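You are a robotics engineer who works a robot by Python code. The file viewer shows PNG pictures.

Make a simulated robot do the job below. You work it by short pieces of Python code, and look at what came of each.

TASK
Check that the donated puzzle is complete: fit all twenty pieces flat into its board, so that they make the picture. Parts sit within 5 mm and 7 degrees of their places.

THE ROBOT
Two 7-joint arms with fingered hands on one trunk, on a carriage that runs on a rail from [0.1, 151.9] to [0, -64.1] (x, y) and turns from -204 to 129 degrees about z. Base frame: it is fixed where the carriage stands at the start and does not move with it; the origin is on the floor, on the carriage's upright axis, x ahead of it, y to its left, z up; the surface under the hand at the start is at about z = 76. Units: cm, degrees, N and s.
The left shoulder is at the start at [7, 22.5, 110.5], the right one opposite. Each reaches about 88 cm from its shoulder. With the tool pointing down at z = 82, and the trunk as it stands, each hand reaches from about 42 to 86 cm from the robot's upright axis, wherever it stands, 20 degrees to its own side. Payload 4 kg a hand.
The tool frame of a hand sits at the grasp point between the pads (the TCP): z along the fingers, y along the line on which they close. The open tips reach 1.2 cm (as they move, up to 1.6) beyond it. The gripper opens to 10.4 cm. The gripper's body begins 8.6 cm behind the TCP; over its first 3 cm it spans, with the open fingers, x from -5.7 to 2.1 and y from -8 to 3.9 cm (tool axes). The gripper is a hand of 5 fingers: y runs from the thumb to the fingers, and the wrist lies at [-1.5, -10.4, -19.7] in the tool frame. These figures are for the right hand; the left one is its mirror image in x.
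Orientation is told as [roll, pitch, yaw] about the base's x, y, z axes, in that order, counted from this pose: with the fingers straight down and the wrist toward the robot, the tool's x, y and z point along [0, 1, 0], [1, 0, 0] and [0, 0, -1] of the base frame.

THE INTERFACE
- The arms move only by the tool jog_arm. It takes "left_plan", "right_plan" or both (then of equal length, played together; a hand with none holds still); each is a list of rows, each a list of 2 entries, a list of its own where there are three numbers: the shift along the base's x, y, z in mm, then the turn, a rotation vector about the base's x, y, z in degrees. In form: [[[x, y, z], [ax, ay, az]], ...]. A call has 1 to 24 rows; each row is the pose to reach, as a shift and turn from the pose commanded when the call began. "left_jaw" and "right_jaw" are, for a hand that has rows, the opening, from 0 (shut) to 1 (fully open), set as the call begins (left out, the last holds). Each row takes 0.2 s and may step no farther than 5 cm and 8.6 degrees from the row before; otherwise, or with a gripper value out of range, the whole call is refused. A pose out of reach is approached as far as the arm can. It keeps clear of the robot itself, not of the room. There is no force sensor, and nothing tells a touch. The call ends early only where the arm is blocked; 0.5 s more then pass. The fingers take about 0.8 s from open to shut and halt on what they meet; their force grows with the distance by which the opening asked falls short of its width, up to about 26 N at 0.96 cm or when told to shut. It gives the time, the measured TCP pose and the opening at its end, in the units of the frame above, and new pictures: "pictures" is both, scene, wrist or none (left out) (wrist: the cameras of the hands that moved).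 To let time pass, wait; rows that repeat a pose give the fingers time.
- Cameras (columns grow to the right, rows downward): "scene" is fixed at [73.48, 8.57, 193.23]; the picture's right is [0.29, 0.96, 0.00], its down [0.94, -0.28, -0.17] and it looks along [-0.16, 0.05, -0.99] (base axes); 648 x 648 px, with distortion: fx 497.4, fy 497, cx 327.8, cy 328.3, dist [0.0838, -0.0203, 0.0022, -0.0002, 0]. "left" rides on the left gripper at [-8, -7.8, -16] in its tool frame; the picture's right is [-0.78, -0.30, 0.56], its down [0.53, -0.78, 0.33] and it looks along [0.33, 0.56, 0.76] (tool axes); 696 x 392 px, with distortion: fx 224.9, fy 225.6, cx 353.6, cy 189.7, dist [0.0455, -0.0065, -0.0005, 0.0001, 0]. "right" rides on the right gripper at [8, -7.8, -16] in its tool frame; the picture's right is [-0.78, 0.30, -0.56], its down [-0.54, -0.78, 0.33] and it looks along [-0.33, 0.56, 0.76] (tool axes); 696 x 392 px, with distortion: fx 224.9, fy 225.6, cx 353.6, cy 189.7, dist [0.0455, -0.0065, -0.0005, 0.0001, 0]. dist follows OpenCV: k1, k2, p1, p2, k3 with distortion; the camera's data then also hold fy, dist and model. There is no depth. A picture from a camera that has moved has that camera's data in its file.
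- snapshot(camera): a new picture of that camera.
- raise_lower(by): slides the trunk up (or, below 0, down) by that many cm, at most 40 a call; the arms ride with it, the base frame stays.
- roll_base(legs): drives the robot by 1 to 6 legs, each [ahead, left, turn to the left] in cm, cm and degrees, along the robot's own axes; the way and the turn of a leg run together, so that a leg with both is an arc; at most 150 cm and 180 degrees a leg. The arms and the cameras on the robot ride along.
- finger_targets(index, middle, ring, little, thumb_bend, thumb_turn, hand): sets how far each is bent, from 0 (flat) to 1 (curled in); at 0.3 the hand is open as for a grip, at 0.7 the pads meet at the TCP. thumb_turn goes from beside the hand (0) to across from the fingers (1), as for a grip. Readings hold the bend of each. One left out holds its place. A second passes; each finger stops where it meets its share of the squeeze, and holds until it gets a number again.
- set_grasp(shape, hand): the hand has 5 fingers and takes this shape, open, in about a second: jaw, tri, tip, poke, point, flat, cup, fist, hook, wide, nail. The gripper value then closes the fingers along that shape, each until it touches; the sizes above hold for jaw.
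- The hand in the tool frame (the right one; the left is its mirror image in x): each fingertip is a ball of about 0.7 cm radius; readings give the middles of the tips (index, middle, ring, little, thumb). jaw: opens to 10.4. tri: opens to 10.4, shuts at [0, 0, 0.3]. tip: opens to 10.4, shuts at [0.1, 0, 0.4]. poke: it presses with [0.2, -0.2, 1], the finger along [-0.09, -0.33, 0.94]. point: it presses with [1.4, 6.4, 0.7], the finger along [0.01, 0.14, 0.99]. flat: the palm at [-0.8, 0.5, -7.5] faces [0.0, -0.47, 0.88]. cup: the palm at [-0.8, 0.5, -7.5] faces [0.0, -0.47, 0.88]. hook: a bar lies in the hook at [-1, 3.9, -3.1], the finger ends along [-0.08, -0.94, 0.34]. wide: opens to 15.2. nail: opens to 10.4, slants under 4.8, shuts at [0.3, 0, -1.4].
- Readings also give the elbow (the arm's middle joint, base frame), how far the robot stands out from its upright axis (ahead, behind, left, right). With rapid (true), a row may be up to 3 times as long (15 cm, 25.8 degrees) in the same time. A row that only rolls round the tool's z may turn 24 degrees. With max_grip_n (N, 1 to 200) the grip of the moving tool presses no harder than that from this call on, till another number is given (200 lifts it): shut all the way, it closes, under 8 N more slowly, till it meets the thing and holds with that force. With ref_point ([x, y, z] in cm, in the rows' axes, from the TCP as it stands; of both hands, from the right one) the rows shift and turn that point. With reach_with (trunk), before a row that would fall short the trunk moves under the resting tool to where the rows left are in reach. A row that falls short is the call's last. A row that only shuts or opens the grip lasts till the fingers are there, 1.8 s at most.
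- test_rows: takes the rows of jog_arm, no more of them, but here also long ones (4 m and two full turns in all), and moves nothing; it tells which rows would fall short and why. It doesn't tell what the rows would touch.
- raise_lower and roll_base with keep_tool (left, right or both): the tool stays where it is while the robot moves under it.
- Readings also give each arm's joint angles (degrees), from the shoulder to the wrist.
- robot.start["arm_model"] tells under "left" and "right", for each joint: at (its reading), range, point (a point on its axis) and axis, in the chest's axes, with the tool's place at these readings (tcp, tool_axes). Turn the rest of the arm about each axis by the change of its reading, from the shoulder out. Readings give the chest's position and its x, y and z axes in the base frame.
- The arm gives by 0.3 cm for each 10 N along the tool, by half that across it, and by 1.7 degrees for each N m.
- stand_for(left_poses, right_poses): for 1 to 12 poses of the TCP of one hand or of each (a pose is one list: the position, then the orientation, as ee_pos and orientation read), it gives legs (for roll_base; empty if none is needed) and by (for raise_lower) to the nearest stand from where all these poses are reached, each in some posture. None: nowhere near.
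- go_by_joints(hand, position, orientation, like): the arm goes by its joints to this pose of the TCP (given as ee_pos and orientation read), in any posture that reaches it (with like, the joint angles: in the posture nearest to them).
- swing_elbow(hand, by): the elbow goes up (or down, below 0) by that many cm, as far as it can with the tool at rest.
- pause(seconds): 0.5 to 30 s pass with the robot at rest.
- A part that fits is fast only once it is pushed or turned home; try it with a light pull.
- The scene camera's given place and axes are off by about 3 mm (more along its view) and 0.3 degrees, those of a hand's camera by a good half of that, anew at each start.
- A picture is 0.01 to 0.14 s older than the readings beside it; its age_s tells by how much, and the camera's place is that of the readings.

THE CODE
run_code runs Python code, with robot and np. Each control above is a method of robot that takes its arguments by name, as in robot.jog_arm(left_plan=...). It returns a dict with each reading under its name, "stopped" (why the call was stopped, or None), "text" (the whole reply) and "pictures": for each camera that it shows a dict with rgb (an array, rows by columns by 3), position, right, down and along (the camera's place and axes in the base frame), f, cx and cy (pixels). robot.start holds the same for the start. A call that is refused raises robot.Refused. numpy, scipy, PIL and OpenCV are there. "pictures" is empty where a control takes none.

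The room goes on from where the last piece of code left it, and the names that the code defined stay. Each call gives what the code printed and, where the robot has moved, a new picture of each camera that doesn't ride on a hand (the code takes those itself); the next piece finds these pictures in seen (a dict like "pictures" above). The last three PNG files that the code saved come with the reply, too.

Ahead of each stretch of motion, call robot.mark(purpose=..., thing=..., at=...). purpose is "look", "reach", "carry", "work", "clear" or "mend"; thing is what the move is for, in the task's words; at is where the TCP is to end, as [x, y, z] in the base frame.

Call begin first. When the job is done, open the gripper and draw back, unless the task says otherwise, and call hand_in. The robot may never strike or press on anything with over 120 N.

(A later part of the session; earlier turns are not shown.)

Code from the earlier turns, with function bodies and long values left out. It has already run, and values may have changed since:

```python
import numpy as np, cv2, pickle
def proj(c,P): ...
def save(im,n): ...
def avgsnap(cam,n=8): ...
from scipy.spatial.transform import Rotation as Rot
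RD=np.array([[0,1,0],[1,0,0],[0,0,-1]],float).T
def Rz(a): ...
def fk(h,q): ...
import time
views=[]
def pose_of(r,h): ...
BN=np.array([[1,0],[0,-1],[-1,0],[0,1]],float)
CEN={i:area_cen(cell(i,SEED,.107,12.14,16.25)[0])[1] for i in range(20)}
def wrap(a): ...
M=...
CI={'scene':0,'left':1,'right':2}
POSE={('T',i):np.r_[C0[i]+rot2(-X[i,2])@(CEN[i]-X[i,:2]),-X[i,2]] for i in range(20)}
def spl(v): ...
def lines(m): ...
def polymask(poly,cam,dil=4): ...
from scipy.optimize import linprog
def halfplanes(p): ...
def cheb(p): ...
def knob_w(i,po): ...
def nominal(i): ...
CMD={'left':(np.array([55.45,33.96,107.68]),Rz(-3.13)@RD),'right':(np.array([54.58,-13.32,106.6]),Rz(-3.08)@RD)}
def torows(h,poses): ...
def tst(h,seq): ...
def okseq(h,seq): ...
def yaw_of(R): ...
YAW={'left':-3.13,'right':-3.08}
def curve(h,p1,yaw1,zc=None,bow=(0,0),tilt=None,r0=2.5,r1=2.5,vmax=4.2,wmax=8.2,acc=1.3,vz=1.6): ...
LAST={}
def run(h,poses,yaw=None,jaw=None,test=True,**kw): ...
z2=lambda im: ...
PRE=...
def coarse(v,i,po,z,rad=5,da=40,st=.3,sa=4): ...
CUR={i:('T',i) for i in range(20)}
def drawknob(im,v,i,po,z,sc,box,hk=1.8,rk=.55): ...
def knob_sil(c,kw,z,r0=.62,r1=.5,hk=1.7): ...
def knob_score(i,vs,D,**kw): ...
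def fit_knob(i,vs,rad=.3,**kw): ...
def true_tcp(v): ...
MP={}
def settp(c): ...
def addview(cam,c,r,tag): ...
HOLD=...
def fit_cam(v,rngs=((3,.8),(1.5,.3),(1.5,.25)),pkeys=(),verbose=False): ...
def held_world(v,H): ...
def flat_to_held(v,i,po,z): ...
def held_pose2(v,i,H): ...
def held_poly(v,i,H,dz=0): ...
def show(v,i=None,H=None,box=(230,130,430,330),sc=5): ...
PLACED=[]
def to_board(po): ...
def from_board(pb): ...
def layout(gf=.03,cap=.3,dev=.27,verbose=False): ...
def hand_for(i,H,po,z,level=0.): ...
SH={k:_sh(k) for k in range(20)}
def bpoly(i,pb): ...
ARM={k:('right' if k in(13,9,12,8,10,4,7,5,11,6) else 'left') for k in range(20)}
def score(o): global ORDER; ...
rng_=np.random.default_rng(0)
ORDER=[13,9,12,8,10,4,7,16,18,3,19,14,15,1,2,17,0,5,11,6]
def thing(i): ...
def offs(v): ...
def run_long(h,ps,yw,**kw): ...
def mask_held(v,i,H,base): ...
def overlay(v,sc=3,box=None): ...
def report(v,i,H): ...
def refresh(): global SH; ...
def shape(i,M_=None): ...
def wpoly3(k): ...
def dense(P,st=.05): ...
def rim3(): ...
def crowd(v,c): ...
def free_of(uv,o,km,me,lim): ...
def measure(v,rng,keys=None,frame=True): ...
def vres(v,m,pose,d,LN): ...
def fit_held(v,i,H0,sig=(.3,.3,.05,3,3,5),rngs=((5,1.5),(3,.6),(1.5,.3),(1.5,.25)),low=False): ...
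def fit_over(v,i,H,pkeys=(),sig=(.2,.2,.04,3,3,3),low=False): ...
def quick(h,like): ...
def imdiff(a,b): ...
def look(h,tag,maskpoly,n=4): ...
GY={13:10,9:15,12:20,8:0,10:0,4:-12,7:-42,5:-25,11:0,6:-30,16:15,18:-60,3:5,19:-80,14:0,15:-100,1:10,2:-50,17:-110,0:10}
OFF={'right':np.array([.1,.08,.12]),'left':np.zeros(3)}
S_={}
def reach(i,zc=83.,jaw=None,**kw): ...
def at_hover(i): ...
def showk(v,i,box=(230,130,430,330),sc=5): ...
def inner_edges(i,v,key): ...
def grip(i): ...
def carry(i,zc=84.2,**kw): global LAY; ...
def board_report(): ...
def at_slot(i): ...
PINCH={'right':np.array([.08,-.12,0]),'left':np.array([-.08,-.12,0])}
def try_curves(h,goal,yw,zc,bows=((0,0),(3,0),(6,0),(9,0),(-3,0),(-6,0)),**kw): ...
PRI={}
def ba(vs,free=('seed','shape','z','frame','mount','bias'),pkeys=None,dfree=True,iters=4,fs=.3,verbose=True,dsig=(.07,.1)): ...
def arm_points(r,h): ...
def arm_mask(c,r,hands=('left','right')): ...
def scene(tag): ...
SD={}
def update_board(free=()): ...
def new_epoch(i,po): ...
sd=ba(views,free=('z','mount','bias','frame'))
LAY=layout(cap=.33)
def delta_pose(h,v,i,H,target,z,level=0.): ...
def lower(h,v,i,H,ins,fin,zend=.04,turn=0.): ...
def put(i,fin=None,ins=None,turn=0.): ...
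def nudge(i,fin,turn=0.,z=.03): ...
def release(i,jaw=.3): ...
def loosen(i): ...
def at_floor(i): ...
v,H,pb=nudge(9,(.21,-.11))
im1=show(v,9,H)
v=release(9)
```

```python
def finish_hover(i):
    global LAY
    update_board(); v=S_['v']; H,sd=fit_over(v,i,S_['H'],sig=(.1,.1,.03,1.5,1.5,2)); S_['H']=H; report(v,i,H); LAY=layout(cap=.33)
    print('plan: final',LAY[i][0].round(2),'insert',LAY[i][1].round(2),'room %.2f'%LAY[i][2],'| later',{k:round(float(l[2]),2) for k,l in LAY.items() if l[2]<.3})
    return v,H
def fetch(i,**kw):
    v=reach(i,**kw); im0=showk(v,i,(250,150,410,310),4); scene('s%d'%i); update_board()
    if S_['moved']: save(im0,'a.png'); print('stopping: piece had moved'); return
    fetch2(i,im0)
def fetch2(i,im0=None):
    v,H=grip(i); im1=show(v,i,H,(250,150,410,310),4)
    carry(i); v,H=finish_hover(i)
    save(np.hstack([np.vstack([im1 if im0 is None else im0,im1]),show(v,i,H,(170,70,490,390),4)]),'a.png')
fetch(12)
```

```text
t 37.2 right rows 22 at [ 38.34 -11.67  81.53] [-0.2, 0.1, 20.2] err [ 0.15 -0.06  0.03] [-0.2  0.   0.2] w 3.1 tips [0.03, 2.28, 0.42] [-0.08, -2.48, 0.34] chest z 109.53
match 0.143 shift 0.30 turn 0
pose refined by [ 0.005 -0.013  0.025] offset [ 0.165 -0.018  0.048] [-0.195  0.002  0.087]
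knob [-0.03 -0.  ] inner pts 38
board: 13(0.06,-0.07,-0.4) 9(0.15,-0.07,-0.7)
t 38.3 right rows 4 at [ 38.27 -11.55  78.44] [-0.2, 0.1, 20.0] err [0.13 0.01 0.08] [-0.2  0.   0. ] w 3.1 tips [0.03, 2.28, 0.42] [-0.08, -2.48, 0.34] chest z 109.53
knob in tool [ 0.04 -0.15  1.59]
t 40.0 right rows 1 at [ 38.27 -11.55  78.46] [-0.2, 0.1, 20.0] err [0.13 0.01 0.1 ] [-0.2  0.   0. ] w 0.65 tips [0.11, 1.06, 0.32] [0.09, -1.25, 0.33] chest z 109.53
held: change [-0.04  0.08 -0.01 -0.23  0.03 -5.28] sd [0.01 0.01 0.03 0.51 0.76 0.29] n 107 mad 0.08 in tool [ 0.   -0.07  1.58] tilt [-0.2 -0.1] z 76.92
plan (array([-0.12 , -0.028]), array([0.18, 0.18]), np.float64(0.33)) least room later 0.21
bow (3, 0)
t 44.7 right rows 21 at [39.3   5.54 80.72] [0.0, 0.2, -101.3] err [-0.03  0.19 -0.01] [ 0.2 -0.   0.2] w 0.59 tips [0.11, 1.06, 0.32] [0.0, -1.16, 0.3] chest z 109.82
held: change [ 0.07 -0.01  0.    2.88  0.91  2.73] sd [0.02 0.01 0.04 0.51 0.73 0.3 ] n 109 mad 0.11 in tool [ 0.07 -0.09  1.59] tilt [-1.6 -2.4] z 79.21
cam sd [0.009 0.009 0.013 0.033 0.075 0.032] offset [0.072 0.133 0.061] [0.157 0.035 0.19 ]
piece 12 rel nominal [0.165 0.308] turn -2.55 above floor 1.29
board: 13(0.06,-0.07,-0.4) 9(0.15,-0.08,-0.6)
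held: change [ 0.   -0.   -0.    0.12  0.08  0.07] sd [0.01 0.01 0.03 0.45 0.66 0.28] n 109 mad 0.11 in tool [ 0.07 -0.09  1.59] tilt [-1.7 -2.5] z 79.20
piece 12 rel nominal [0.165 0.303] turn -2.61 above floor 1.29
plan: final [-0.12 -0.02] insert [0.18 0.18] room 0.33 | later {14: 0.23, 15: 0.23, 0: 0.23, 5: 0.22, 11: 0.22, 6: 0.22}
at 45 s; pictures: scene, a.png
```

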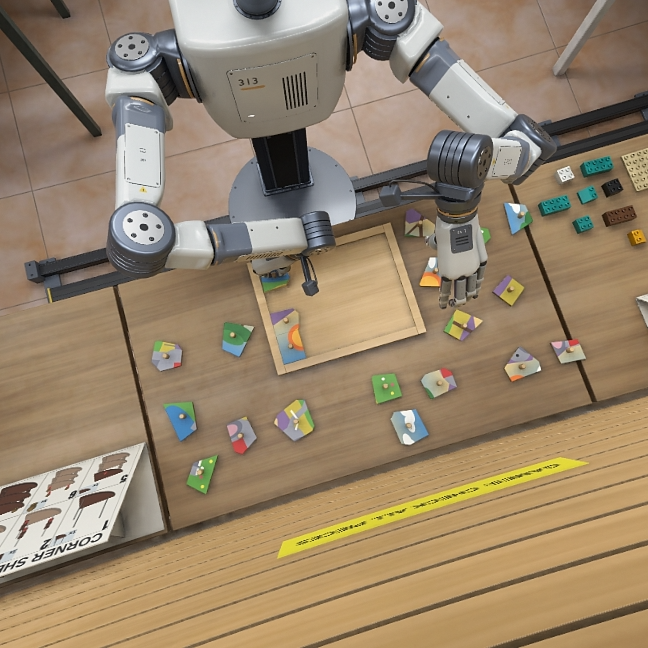

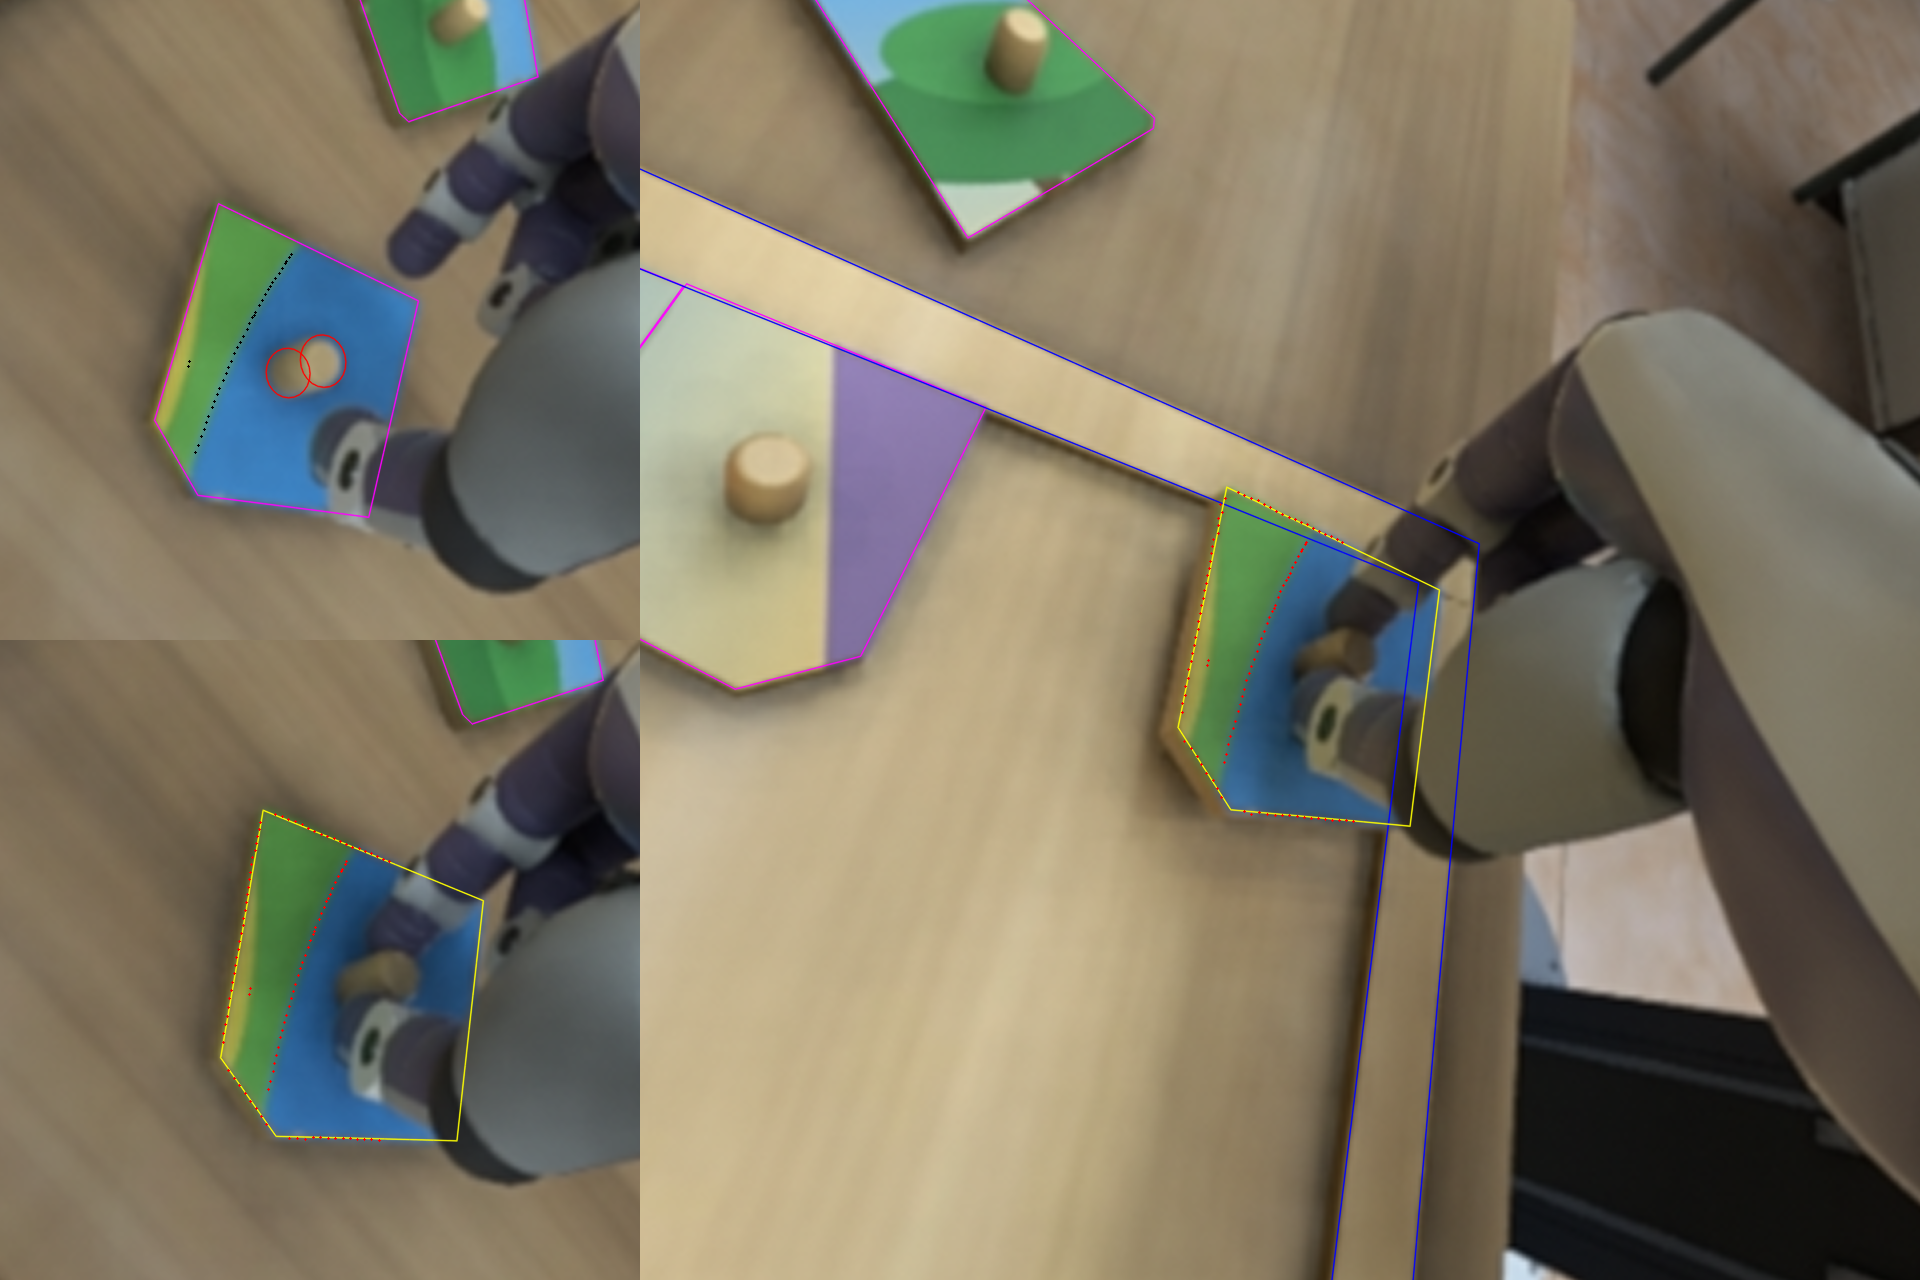

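```python
def put(i,fin=None,ins=None,turn=0.,over=.06):
    h=ARM[i]; fin=LAY[i][0] if fin is None else np.array(fin); ins=LAY[i][1] if ins is None else np.array(ins); d=fin-ins; L=np.linalg.norm(d)
    S_['fin']=fin; lower(h,S_['v'],i,S_['H'],ins,fin+d/max(L,.2)*over,turn=turn); return at_floor(i)
v,H,pb=put(12,fin=(-.12,-.1)); save(show(v,12,H),'a.png')
```

```text
t 46.1 right rows 7 at [39.14  4.94 79.47] [-0.7, -1.8, -98.9] err [ 0.13 -0.03 -0.02] [ 0.1 -0.1 -0. ] w 0.63 tips [0.08, 0.92, 0.3] [0.09, -1.34, 0.31] chest z 109.82
held: change [ 0.01 -0.06  0.01 -1.13 -0.42 -0.29] sd [0.02 0.01 0.04 0.76 0.88 0.32] n 90 mad 0.11 in tool [ 0.08 -0.15  1.59] tilt [0.1 0.4] z 77.99
piece 12 rel nominal [-0.109 -0.101] turn 0.14 above floor 0.08
  if it kept its pose in the hand: piece 12 rel nominal [-0.134 -0.161] turn -0.16 above floor 0.09
  offset [0.102 0.109 0.102] [0.066 0.058 0.037] cam sd [0.016 0.018 0.022]
board: 13(0.05,-0.08,-0.4) 9(0.15,-0.08,-0.6)
at 46 s; pictures: scene, a.png
```

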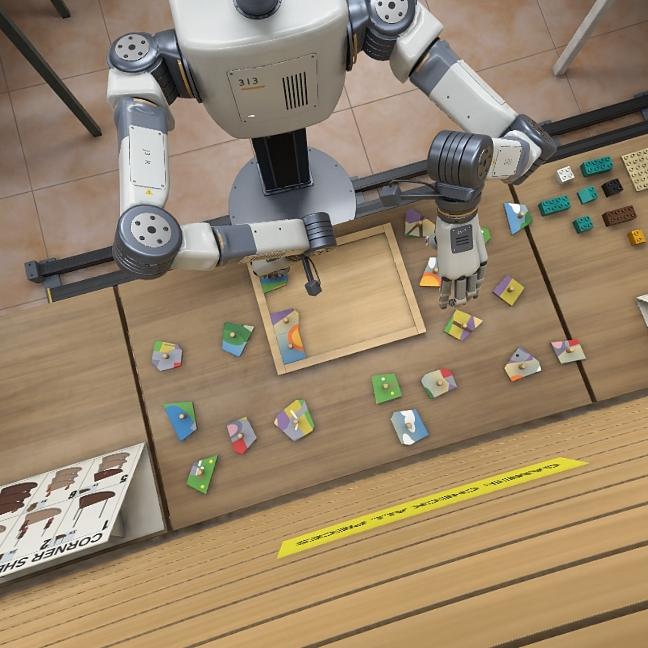

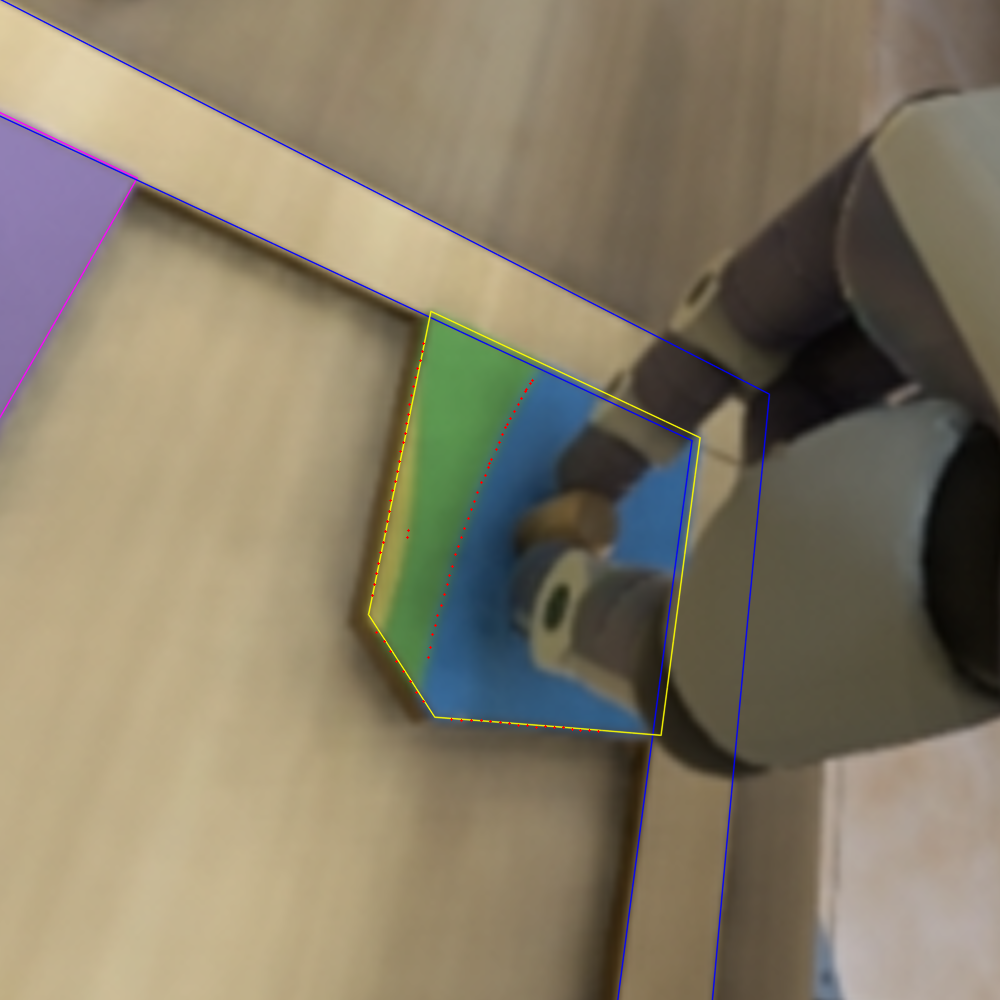

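```python
import inspect
_grip=grip
def grip(i):
    try: return _grip(i)
    except RuntimeError as e:
        if 'grip width' in str(e) and LAST['r'][ARM[i]+'_gripper_width']>.3 and LAST['r'][ARM[i]+'_gripper_width']<1.5: return S_['v'],S_['H']
        raise
release(12); fetch(8)
Mb={k:np.copy(a) for k,a in M.items()}; Pb={k:a.copy() for k,a in POSE.items()}; Db=[w.get('d',np.zeros(6)).copy() for w in views]
t0=time.time(); sd=ba(views,iters=3); print(time.time()-t0)
for k in('shape','z','frame','mount','bias'): print(k,M[k],'+-',sd[k].round(3) if k in('shape','frame') else '')
board_report()
```

```text
t 47.6 right rows 1 at [39.14  4.92 79.48] [-0.7, -1.9, -98.9] err [ 0.13 -0.05 -0.01] [ 0.  -0.1 -0. ] w 3.23 tips [0.0, 2.36, 0.39] [-0.06, -2.43, 0.31] chest z 109.82
board: 13(0.05,-0.08,-0.3) 9(0.15,-0.09,-0.6) 12(-0.10,-0.07,0.2)
t 51.4 right rows 17 at [ 64.85 -23.21  81.39] [-0.1, 0.1, -0.2] err [-0.01 -0.01 -0.12] [-0.1  0.1 -0.2] w 3.26 tips [0.0, 2.36, 0.39] [-0.06, -2.43, 0.31] chest z 109.52
match 0.164 shift 0.30 turn 0
pose refined by [-0.007  0.002 -0.052] offset [ 0.065 -0.016 -0.001] [-0.099  0.187 -0.113]
knob [-0.03  0.05] inner pts 63
board: 13(0.06,-0.08,-0.4) 9(0.16,-0.08,-0.6) 12(-0.09,-0.07,0.2)
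t 52.5 right rows 4 at [ 64.88 -23.31  78.33] [-0.1, 0.1, -0.2] err [ 0.   -0.12 -0.08] [-0.1  0.1 -0.2] w 3.26 tips [0.0, 2.36, 0.39] [-0.06, -2.43, 0.31] chest z 109.52
knob in tool [ 0.14 -0.18  1.5 ]
t 54.4 right rows 1 at [ 64.88 -23.32  78.36] [-0.1, 0.1, -0.3] err [ 0.   -0.13 -0.05] [-0.1  0.1 -0.3] w 0.86 tips [0.05, 1.09, 0.41] [-0.04, -1.1, 0.26] chest z 109.52
held: change [ 0.04  0.21 -0.01  0.1   0.29 -1.34] sd [0.01 0.01 0.03 0.32 0.49 0.18] n 132 mad 0.10 in tool [0.18 0.06 1.48] tilt [ 0.1 -0.2] z 76.96
plan (array([-0.054,  0.011]), array([0.18 , 0.215]), np.float64(0.33)) least room later 0.22
t 59.0 right rows 21 at [39.19 13.04 80.51] [-0.1, 0.3, -102.8] err [ 0.11  0.12 -0.16] [0.3 0.  0.1] w 0.86 tips [0.15, 1.21, 0.38] [0.07, -1.2, 0.29] chest z 109.76
held: change [0.09 0.03 0.02 1.36 0.93 2.57] sd [0.02 0.02 0.03 0.71 0.61 0.32] n 124 mad 0.25 in tool [0.26 0.09 1.5 ] tilt [-1.4 -1.2] z 79.22
cam sd [0.012 0.013 0.017 0.036 0.061 0.042] offset [0.163 0.203 0.061] [0.237 0.162 0.08 ]
piece 8 rel nominal [0.308 0.402] turn -2.50 above floor 1.31
board: 13(0.07,-0.08,-0.3) 9(0.16,-0.08,-0.6) 12(-0.09,-0.06,0.1)
held: change [-0.    0.01  0.01  0.57  0.18  0.25] sd [0.01 0.01 0.03 0.44 0.52 0.24] n 135 mad 0.21 in tool [0.26 0.1  1.51] tilt [-1.7 -1.7] z 79.23
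piece 8 rel nominal [0.308 0.404] turn -2.77 above floor 1.31
plan: final [-0.06  0.01] insert [0.18 0.22] room 0.33 | later {14: 0.23, 15: 0.22, 0: 0.23, 5: 0.22, 11: 0.22, 6: 0.22}
mad px [0.13, 0.1, 0.13, 0.12, 0.11, 0.13, 0.12, 0.12, 0.12, 0.13, 0.12, 0.12, 0.12, 0.14, 0.12, 0.12, 0.14, 0.12, 0.12, 0.11, 0.13, 0.12, 0.13, 0.13, 0.12, 0.12, 0.13, 0.09, 0.12, 0.12, 0.12, 0.12]
7.348219156265259
shape [ 0.061 11.957 15.975] +- [0.004 0.009 0.006]
z [76.947 77.721 77.95 ] +- 
frame [48.095 17.887 -0.    12.092 16.093 14.021 18.015] +- [0.02  0.018 0.001 0.01  0.014 0.011 0.015]
mount [[ 0.544  0.18   0.42  -0.133 -0.277 -0.099]
 [-0.226 -0.11  -0.095 -0.093 -0.019 -0.082]
 [ 0.026 -0.092  0.2    0.073  0.058 -0.027]] +- 
bias [[-0.028 -0.022 -0.067 -0.085]
 [ 0.021  0.088 -0.023  0.053]
 [ 0.134  0.248  0.074  0.165]] +- 
board: 13(0.07,-0.05,-0.2) 9(0.15,-0.05,-0.5) 12(-0.08,-0.04,0.2)
at 59 s; pictures: scene, a.png
```

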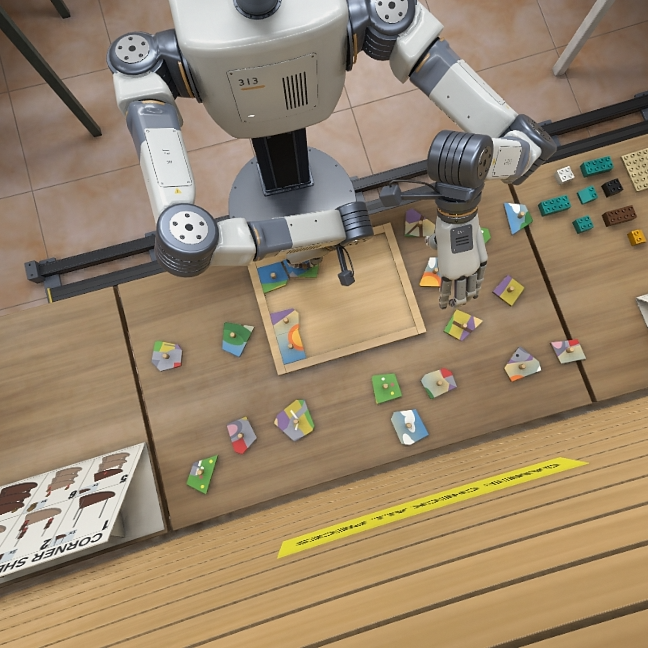

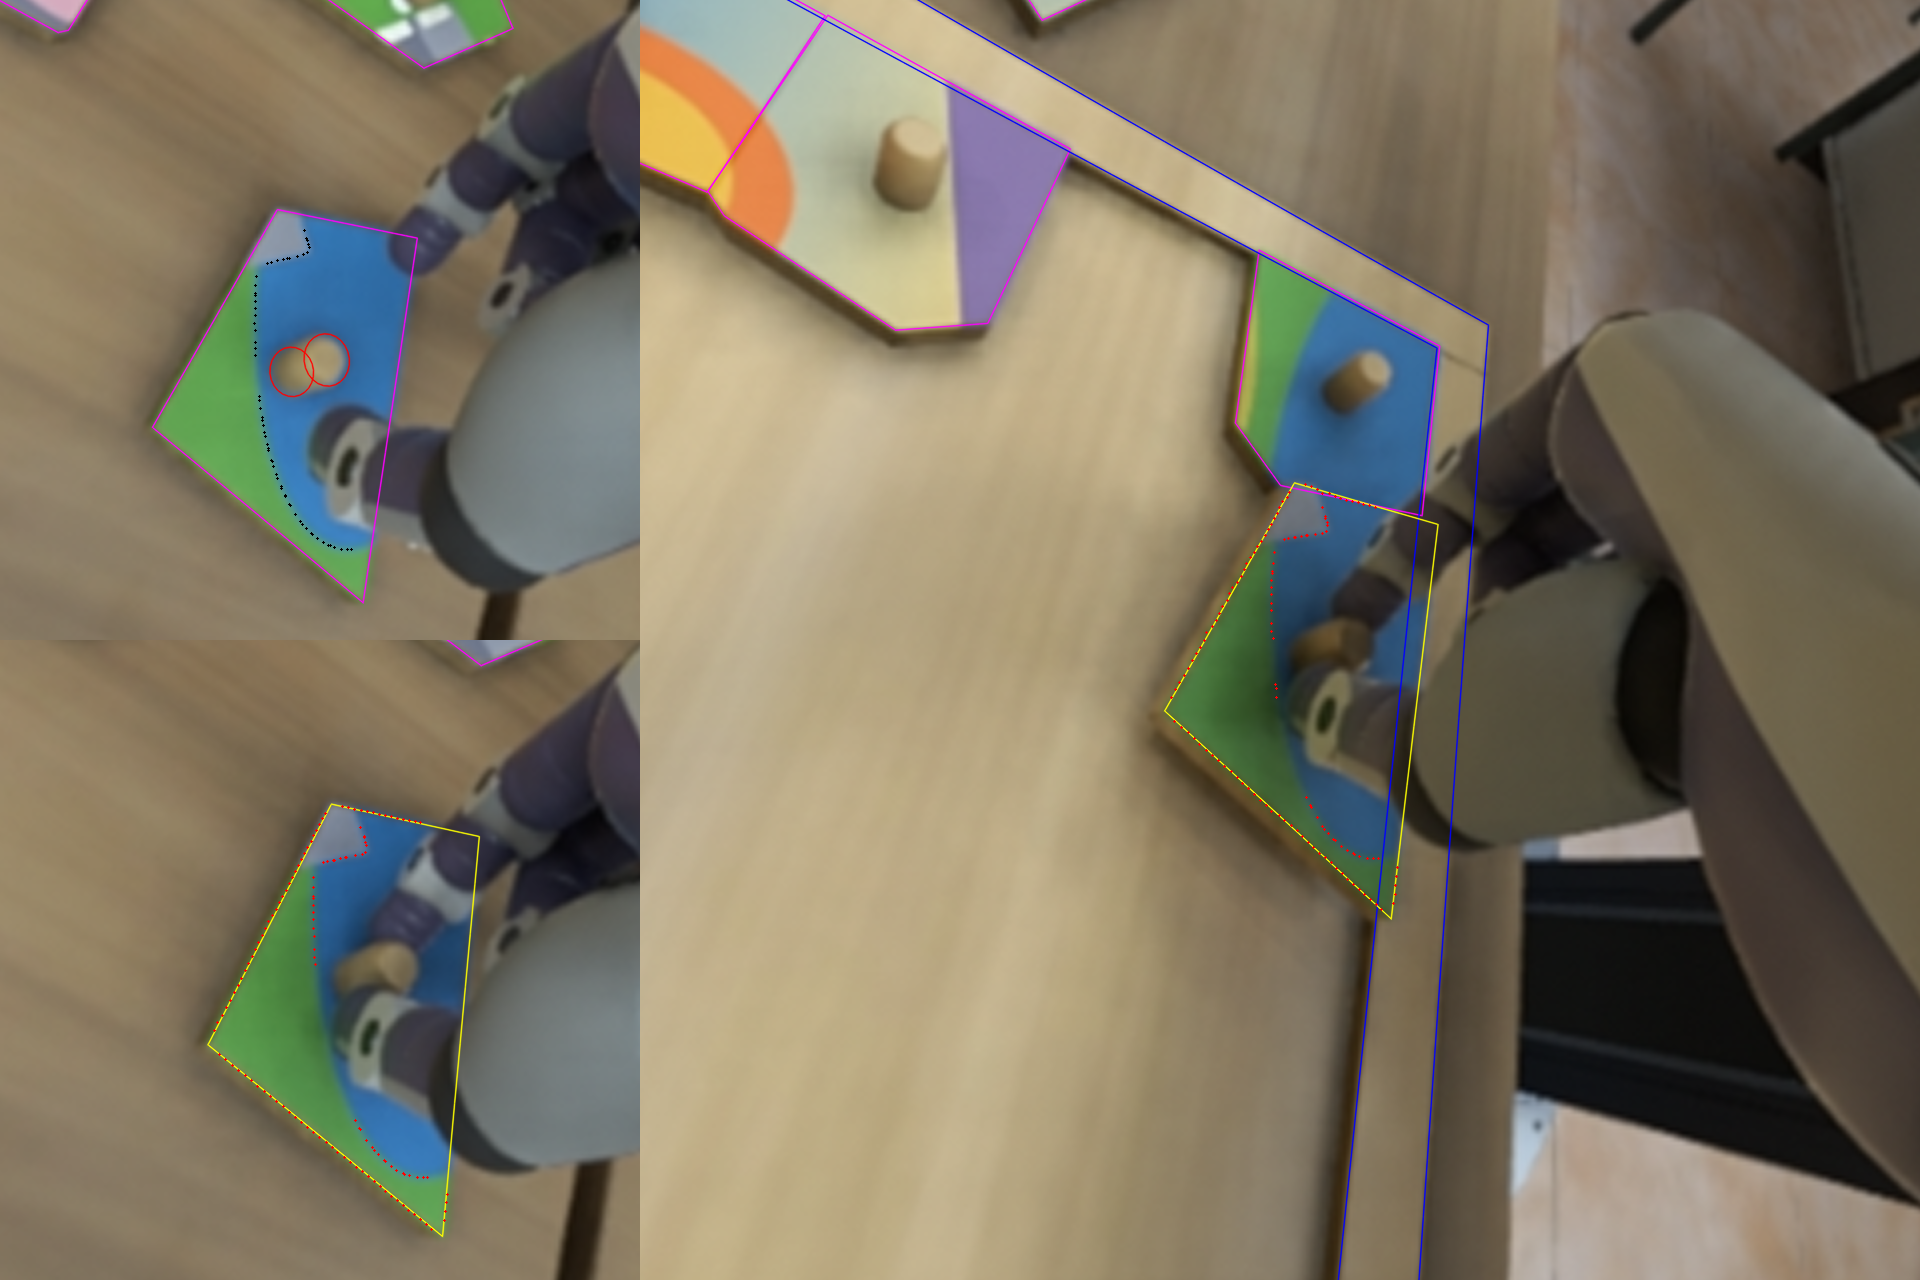

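```python
def layout(gf=.02,cap=.33,dev=.27,verbose=False,order=None):
    todo=[i for i in (order or ORDER) if i not in PLACED]; ix={i:8*a for a,i in enumerate(todo)}; n=8*len(todo)+1
    PG={i:bpoly(i,to_board(POSE[CUR[i]]) if i in PLACED else np.r_[CEN[i],0]) for i in range(20)}; A=[];b=[]
    def add(d,rhs):
        r=np.zeros(n)
        for k,val in d: r[k:k+np.size(val)]+=val
        A.append(r); b.append(rhs)
    for a,i in enumerate(todo):
        o=ix[i]
        for nn,lim in zip(BN,M['shape'][[1,2,1,2]]+.1):
            g=lim-(PG[i]@nn).max()
            if g<1.5: add([(o,nn)],g-gf); add([(o+2,nn),(o+4,1)],g)
        for k in PLACED+todo[:a]:
            nn=M['seed'][k]-M['seed'][i]; nn/=np.linalg.norm(nn); g=(PG[k]@nn).min()-(PG[i]@nn).max()
            if g>1.2: continue
            ex=[(ix[k],-nn)] if k in ix else []
            add([(o,nn)]+ex,g-gf); add([(o+2,nn),(o+4,1)]+ex,g)
        for t in np.arange(16)*np.pi/8:
            u=np.array([np.cos(t),np.sin(t)]); add([(o,u),(o+5,-1)],0); add([(o+2,u),(o,-u),(o+6,-1)],0); add([(o+2,u)],.7)
        add([(n-1,1),(o+4,-1)],0); add([(o+5,1),(o+7,-1)],dev)
    cost=np.r_[np.tile([0,0,0,0,-1,.12,.12,30],len(todo)),-10]; bd=([(None,None)]*4+[(None,cap),(0,None),(0,None),(0,None)])*len(todo)+[(None,None)]
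    s=linprog(cost,np.array(A),np.array(b),bounds=bd)
    if s.x is None: return layout(gf-.02,cap,dev,verbose,order)
    out={i:(s.x[o:o+2],s.x[o+2:o+4],s.x[o+4]) for i,o in ix.items()}
    if verbose:
        for i in todo: print(i,'final',out[i][0].round(2),'insert',out[i][1].round(2),'room %.2f'%out[i][2])
    return out
S_['H']=fit_held(S_['v'].update(mask=polymask(HOLD,'right',3)) or S_['v'],8,S_['H'],(.1,.1,.04,2,2,2)); S_['v']['mask']=mask_held(S_['v'],8,S_['H'],polymask(HOLD,'right',3))
v,H=finish_hover(8)
v,H,pb=put(8,fin=(-.08,-.1)); save(show(v,8,H),'a.png')
```

```text
held: change [ 0.    0.02  0.   -0.36 -0.3  -0.05] sd [0.01 0.02 0.03 0.47 0.56 0.24] n 136 mad 0.19 in tool [0.26 0.12 1.51] tilt [-1.4 -1.4] z 79.22
board: 13(0.07,-0.06,-0.2) 9(0.16,-0.06,-0.5) 12(-0.07,-0.04,0.2)
held: change [-0.    0.    0.   -0.04 -0.04 -0.  ] sd [0.01 0.01 0.03 0.45 0.53 0.24] n 136 mad 0.19 in tool [0.26 0.12 1.51] tilt [-1.3 -1.4] z 79.23
piece 8 rel nominal [0.309 0.392] turn -2.72 above floor 1.28
plan: final [-0.02  0.  ] insert [0.23 0.23] room 0.33 | later {14: 0.22, 15: 0.23, 1: 0.26, 0: 0.23, 5: 0.22, 11: 0.22, 6: 0.26}
t 60.8 right rows 7 at [38.78 12.49 79.4 ] [-0.7, -0.9, -100.2] err [ 0.13  0.05 -0.03] [ 0.3 -0.  -0. ] w 0.81 tips [0.15, 1.21, 0.38] [0.07, -1.2, 0.29] chest z 109.52
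held: change [ 0.   -0.07  0.01 -0.64  0.91 -0.01] sd [0.01 0.02 0.03 0.44 0.67 0.25] n 122 mad 0.09 in tool [0.26 0.05 1.52] tilt [-1.2  0.5] z 77.99
piece 8 rel nominal [-0.09  -0.151] turn -0.02 above floor 0.04
  if it kept its pose in the hand: piece 8 rel nominal [-0.104 -0.219] turn -0.07 above floor 0.05
  offset [0.196 0.114 0.082] [ 0.122  0.204 -0.012] cam sd [0.022 0.029 0.029]
board: 13(0.07,-0.05,-0.1) 9(0.14,-0.06,-0.4) 12(-0.07,-0.05,0.2)
at 61 s; pictures: scene, a.png
```

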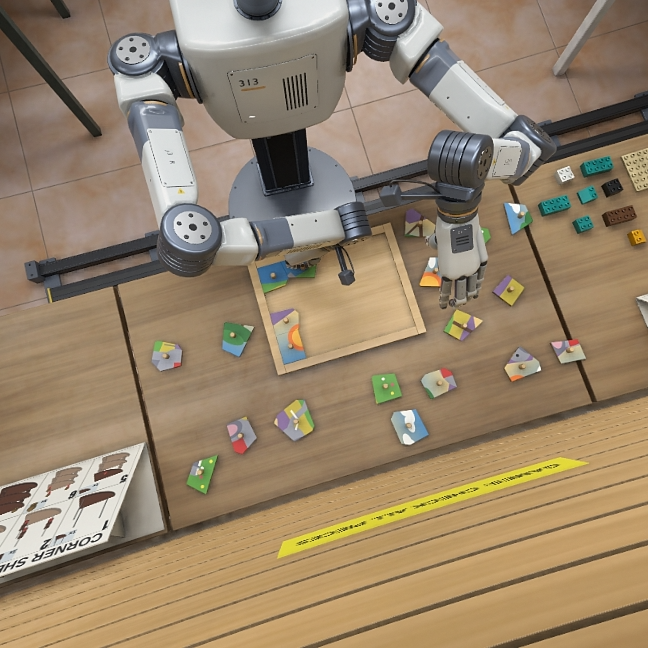

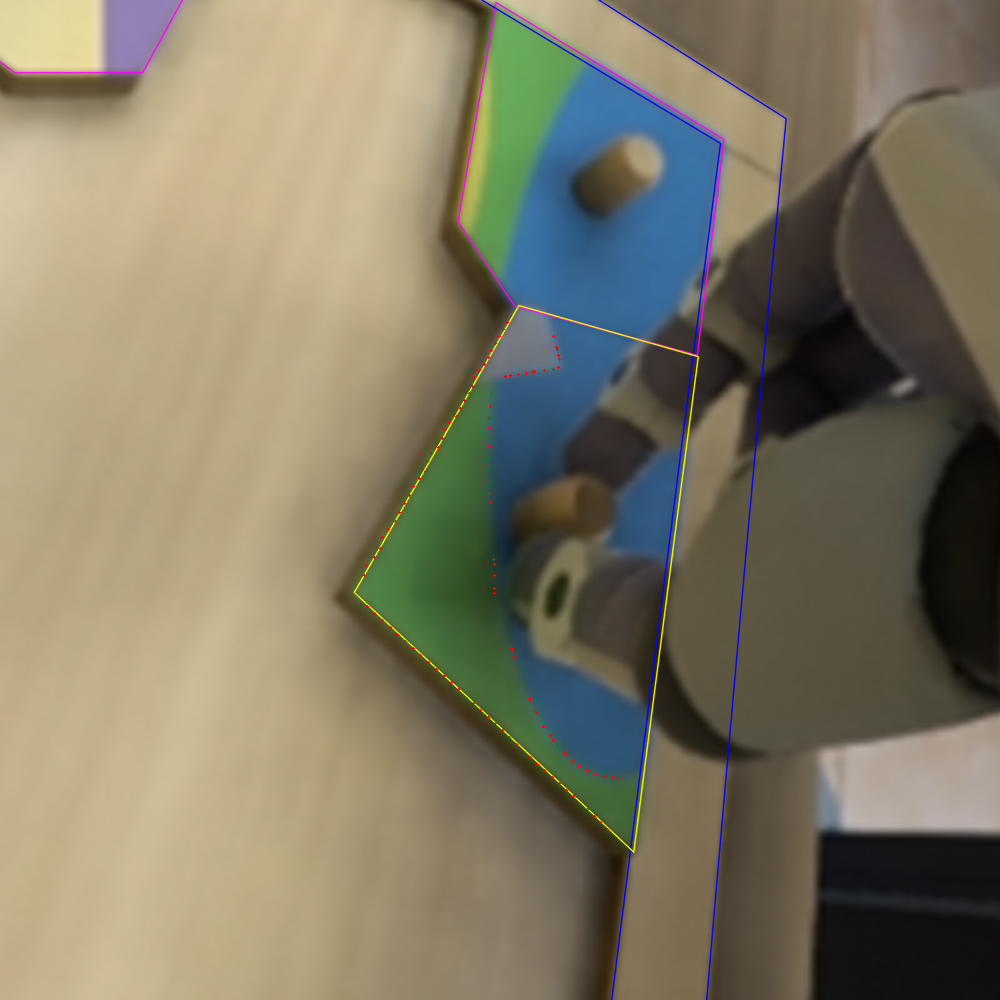

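```python
release(8)
import re as _re
WALL=np.array([12.045,16.04,12.045,16.04])
def layout(gf=.015,cap=.33,dev=.27,verbose=False,order=None):
    todo=[i for i in (order or ORDER) if i not in PLACED]; ix={i:8*a for a,i in enumerate(todo)}; n=8*len(todo)+1
    PG={i:bpoly(i,to_board(POSE[CUR[i]]) if i in PLACED else np.r_[CEN[i],0]) for i in range(20)}; A=[];b=[]
    def add(d,rhs):
        r=np.zeros(n)
        for k,val in d: r[k:k+np.size(val)]+=val
        A.append(r); b.append(rhs)
    for a,i in enumerate(todo):
        o=ix[i]
        for nn,lim in zip(BN,WALL):
            g=lim-(PG[i]@nn).max()
            if g<1.5: add([(o,nn)],g-gf); add([(o+2,nn),(o+4,1)],g)
        for k in PLACED+todo[:a]:
            nn=M['seed'][k]-M['seed'][i]; nn/=np.linalg.norm(nn); g=(PG[k]@nn).min()-(PG[i]@nn).max()-(2*M['shape'][0]-.1)
            if g>1.2: continue
            ex=[(ix[k],-nn)] if k in ix else []
            add([(o,nn)]+ex,g-gf); add([(o+2,nn),(o+4,1)]+ex,g)
        for t in np.arange(16)*np.pi/8:
            u=np.array([np.cos(t),np.sin(t)]); add([(o,u),(o+5,-1)],0); add([(o+2,u),(o,-u),(o+6,-1)],0); add([(o+2,u)],.7)
        add([(n-1,1),(o+4,-1)],0); add([(o+5,1),(o+7,-1)],dev)
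    cost=np.r_[np.tile([0,0,0,0,-1,.1,.1,30],len(todo)),-10]; bd=([(None,None)]*4+[(None,cap),(0,None),(0,None),(0,None)])*len(todo)+[(None,None)]
    s=linprog(cost,np.array(A),np.array(b),bounds=bd)
    if s.x is None: return layout(gf-.02,cap,dev,verbose,order)
    out={i:(s.x[o:o+2],s.x[o+2:o+4],s.x[o+4]) for i,o in ix.items()}
    if verbose:
        for i in todo: print(i,'final',out[i][0].round(2),'insert',out[i][1].round(2),'room %.2f'%out[i][2])
    return out
def score(o):
    L=layout(order=o); c=np.array([L[k][2] for k in L]); sw=sum(ARM[a]!=ARM[b] for a,b in zip(o,o[1:]))
    return -np.log(np.exp(-c/.04).sum())*.04-.002*sw,c.min(),sw
base=[k for k in ORDER if k not in PLACED]; print(base,score(base))
res_=[]; t0=time.time()
for st in (base,[10,4,7,18,19,14,16,3,15,1,2,0,17,5,11,6],[10,4,7,18,19,14,15,17,5,11,6,16,3,1,2,0]):
    cur=list(st); cs=score(cur); best,bs=cur,cs; t1=time.time()
    while time.time()-t1<50:
        o=list(cur); k=o.pop(rng_.integers(3,16)); o.insert(rng_.integers(3,16),k); s_=score(o)
        if s_[0]>=cs[0]-.002*rng_.random(): cur,cs=o,s_
        if cs[0]>bs[0]: best,bs=cur,cs
    print(best,np.round(bs,3),''.join(ARM[k][0] for k in best),[round(float(l[2]),2) for l in layout(order=best).values()])
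```

```text
t 62.3 right rows 1 at [38.77 12.45 79.38] [-0.8, -1.0, -100.2] err [ 0.12  0.01 -0.05] [ 0.2  0.1 -0. ] w 3.18 tips [0.01, 2.37, 0.4] [-0.05, -2.29, 0.3] chest z 109.52
board: 13(0.07,-0.05,-0.0) 9(0.14,-0.06,-0.4) 12(-0.07,-0.05,0.2) 8(-0.08,-0.14,-0.0)
[10, 4, 7, 16, 18, 3, 19, 14, 15, 1, 2, 17, 0, 5, 11, 6] (np.float64(0.10816509574955661), np.float64(0.17736583414541865), 2)
[10, 4, 7, 15, 14, 18, 16, 19, 5, 1, 3, 0, 2, 17, 11, 6] [0.134 0.206 4.   ] rrrlllllrlllllrr [0.33, 0.33, 0.33, 0.21, 0.33, 0.33, 0.33, 0.33, 0.33, 0.33, 0.21, 0.33, 0.22, 0.26, 0.24, 0.21]
[10, 4, 7, 16, 14, 18, 15, 5, 19, 1, 17, 3, 0, 2, 11, 6] [0.134 0.206 4.   ] rrrllllrllllllrr [0.33, 0.33, 0.33, 0.33, 0.33, 0.33, 0.21, 0.33, 0.33, 0.33, 0.26, 0.21, 0.33, 0.22, 0.24, 0.21]
[10, 4, 7, 15, 5, 16, 18, 14, 19, 1, 3, 0, 17, 2, 11, 6] [0.134 0.206 4.   ] rrrlrlllllllllrr [0.33, 0.33, 0.33, 0.21, 0.33, 0.33, 0.33, 0.33, 0.33, 0.33, 0.21, 0.33, 0.26, 0.22, 0.24, 0.21]
at 62 s; pictures: scene
```

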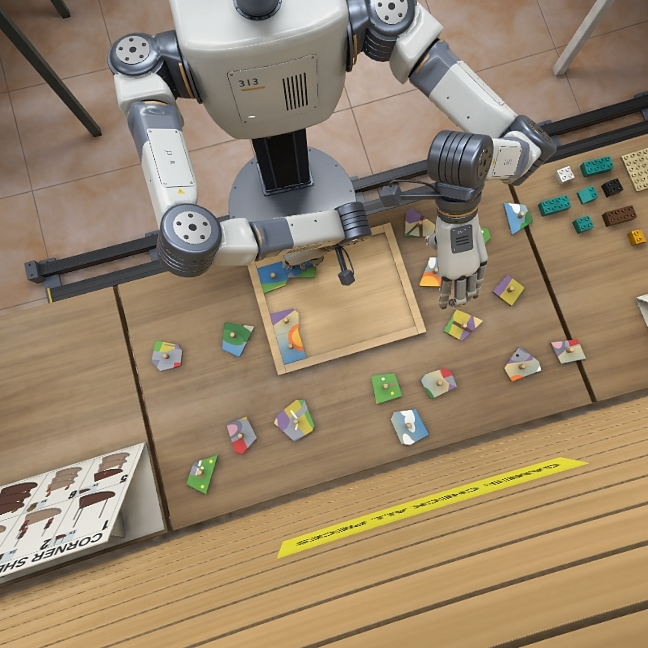

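```python
ORDER=PLACED+[10,4,15,7,5,18,14,19,16,1,3,0,2,17,11,6]; LAY=layout(verbose=True)
GY.update({18:-70,14:-20,19:-75,16:0,1:10,3:0,0:10,2:-50,17:-105,15:-100,10:-10})
def hover_goal(i):
    h=ARM[i]; return np.r_[knob_w(i,POSE[CUR[i]]),M['z'][0]+1.47+3.2]-Rz(GY[i])@RD@PINCH[h]-OFF[h]
def stretch(h,ps,n):
    if len(ps)==n: return ps
    allp=[CMD[h]]+list(ps); t=np.linspace(0,len(ps),n+1)[1:]; P=np.array([p for p,_ in allp])
    from scipy.spatial.transform import Slerp
    Rs=Slerp(np.arange(len(allp)),Rot.from_matrix([R@RD.T for _,R in allp]))(t).as_matrix()
    return [(np.array([np.interp(q,np.arange(len(allp)),P[:,k]) for k in range(3)]),R@RD) for q,R in zip(t,Rs)]
def run2(plans,yaws,jaws={}):
    n=max(len(p) for p in plans.values()); plans={h:stretch(h,p,n) for h,p in plans.items()}; a={h+'_plan':torows(h,p) for h,p in plans.items()}
    t=robot.test_rows(**a)
    if 'every row is in reach' not in t['text']: raise RuntimeError(t['text'])
    r=robot.jog_arm(**a,**{h+'_jaw':j for h,j in jaws.items()}); LAST['r']=r
    for h in plans: CMD[h]=plans[h][-1]; YAW[h]=yaws[h]; print(r['time_s'],h,n,'err',(pose_of(r,h)[0]-CMD[h][0]).round(2),r[h+'_orientation'],r[h+'_elbow'])
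    if r['stopped']: print(r['text']); raise RuntimeError('stopped')
    return r
robot.mark(purpose='reach',thing=thing(15),at=(hover_goal(15)-[0,0,3.2]).round(1).tolist())
r=robot.set_grasp(shape='tip',hand='left'); print(r['left_fingertips'],r['left_ee_pos'],r['left_orientation'])
CMD['left']=(np.array([55.37,33.96,107.68]),CMD['left'][1])
pl={'right':try_curves('right',hover_goal(10),GY[10],83.,r0=1.8,vz=2.),'left':try_curves('left',hover_goal(15),GY[15],None)}
robot.mark(purpose='reach',thing=thing(10),at=(hover_goal(10)-[0,0,3.2]).round(1).tolist())
run2(pl,{'right':GY[10],'left':GY[15]},{'left':.3})
vl=at_hover(15); v=at_hover(10); scene('s10'); update_board()
save(np.hstack([showk(vl,15),showk(v,10)]),'a.png')
```

```text
10 final [-0.05  0.05] insert [-0.24 -0.26] room 0.33
4 final [0.03 0.05] insert [ 0.24 -0.26] room 0.33
15 final [ 0.01 -0.05] insert [0.02 0.21] room 0.21
7 final [-0.07  0.16] insert [ 0.24 -0.23] room 0.33
5 final [ 0.05 -0.13] insert [0.29 0.32] room 0.33
18 final [0.07 0.19] insert [-0.24 -0.28] room 0.33
14 final [-0.03  0.01] insert [ 0.22 -0.26] room 0.33
19 final [0.04 0.05] insert [-0.08 -0.7 ] room 0.33
16 final [ 0.07 -0.05] insert [-0.24  0.59] room 0.33
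1 final [ 0.09 -0.12] insert [0.11 0.7 ] room 0.33
3 final [ 0.07 -0.13] insert [-0.12  0.14] room 0.21
0 final [ 0.11 -0.2 ] insert [-0.14  0.09] room 0.33
2 final [ 0.18 -0.02] insert [-0.06 -0.09] room 0.22
17 final [-0.07 -0.24] insert [0.18 0.12] room 0.26
11 final [-0.01  0.07] insert [ 0.05 -0.16] room 0.24
6 final [-0. -0.] insert [ 0.03 -0.03] room 0.21
[[0.02, 5.78, 0.21], [0.94, -0.32, -4.31], [2.5, -0.7, -5.14], [3.57, -0.92, -5.49], [-0.05, -5.82, 0.23]] [55.28, 33.98, 107.76] [0.1, 0.1, -3.1]
66.8 right 16 err [-0.08  0.06 -0.09] [0.0, 0.1, -10.1] [25.79, -33.06, 114.6]
66.8 left 16 err [ 0.04 -0.03  0.04] [0.1, 0.2, -99.9] [29.65, 62.87, 98.7]
match 0.098 shift 0.42 turn 0
pose refined by [-0.023  0.011 -0.2  ] offset [0.127 0.147 0.114] [-0.014 -0.247 -0.041]
knob [-0.05 -0.08] inner pts 32
match 0.113 shift 0.30 turn 0
pose refined by [0.003 0.008 0.07 ] offset [ 0.064  0.012 -0.021] [-0.048  0.076 -0.1  ]
knob [0.05 0.02] inner pts 64
board: 13(0.09,-0.05,-0.1) 9(0.17,-0.04,-0.4) 12(-0.07,-0.04,0.1) 8(-0.07,-0.12,-0.0)
at 67 s; pictures: scene, a.png
```

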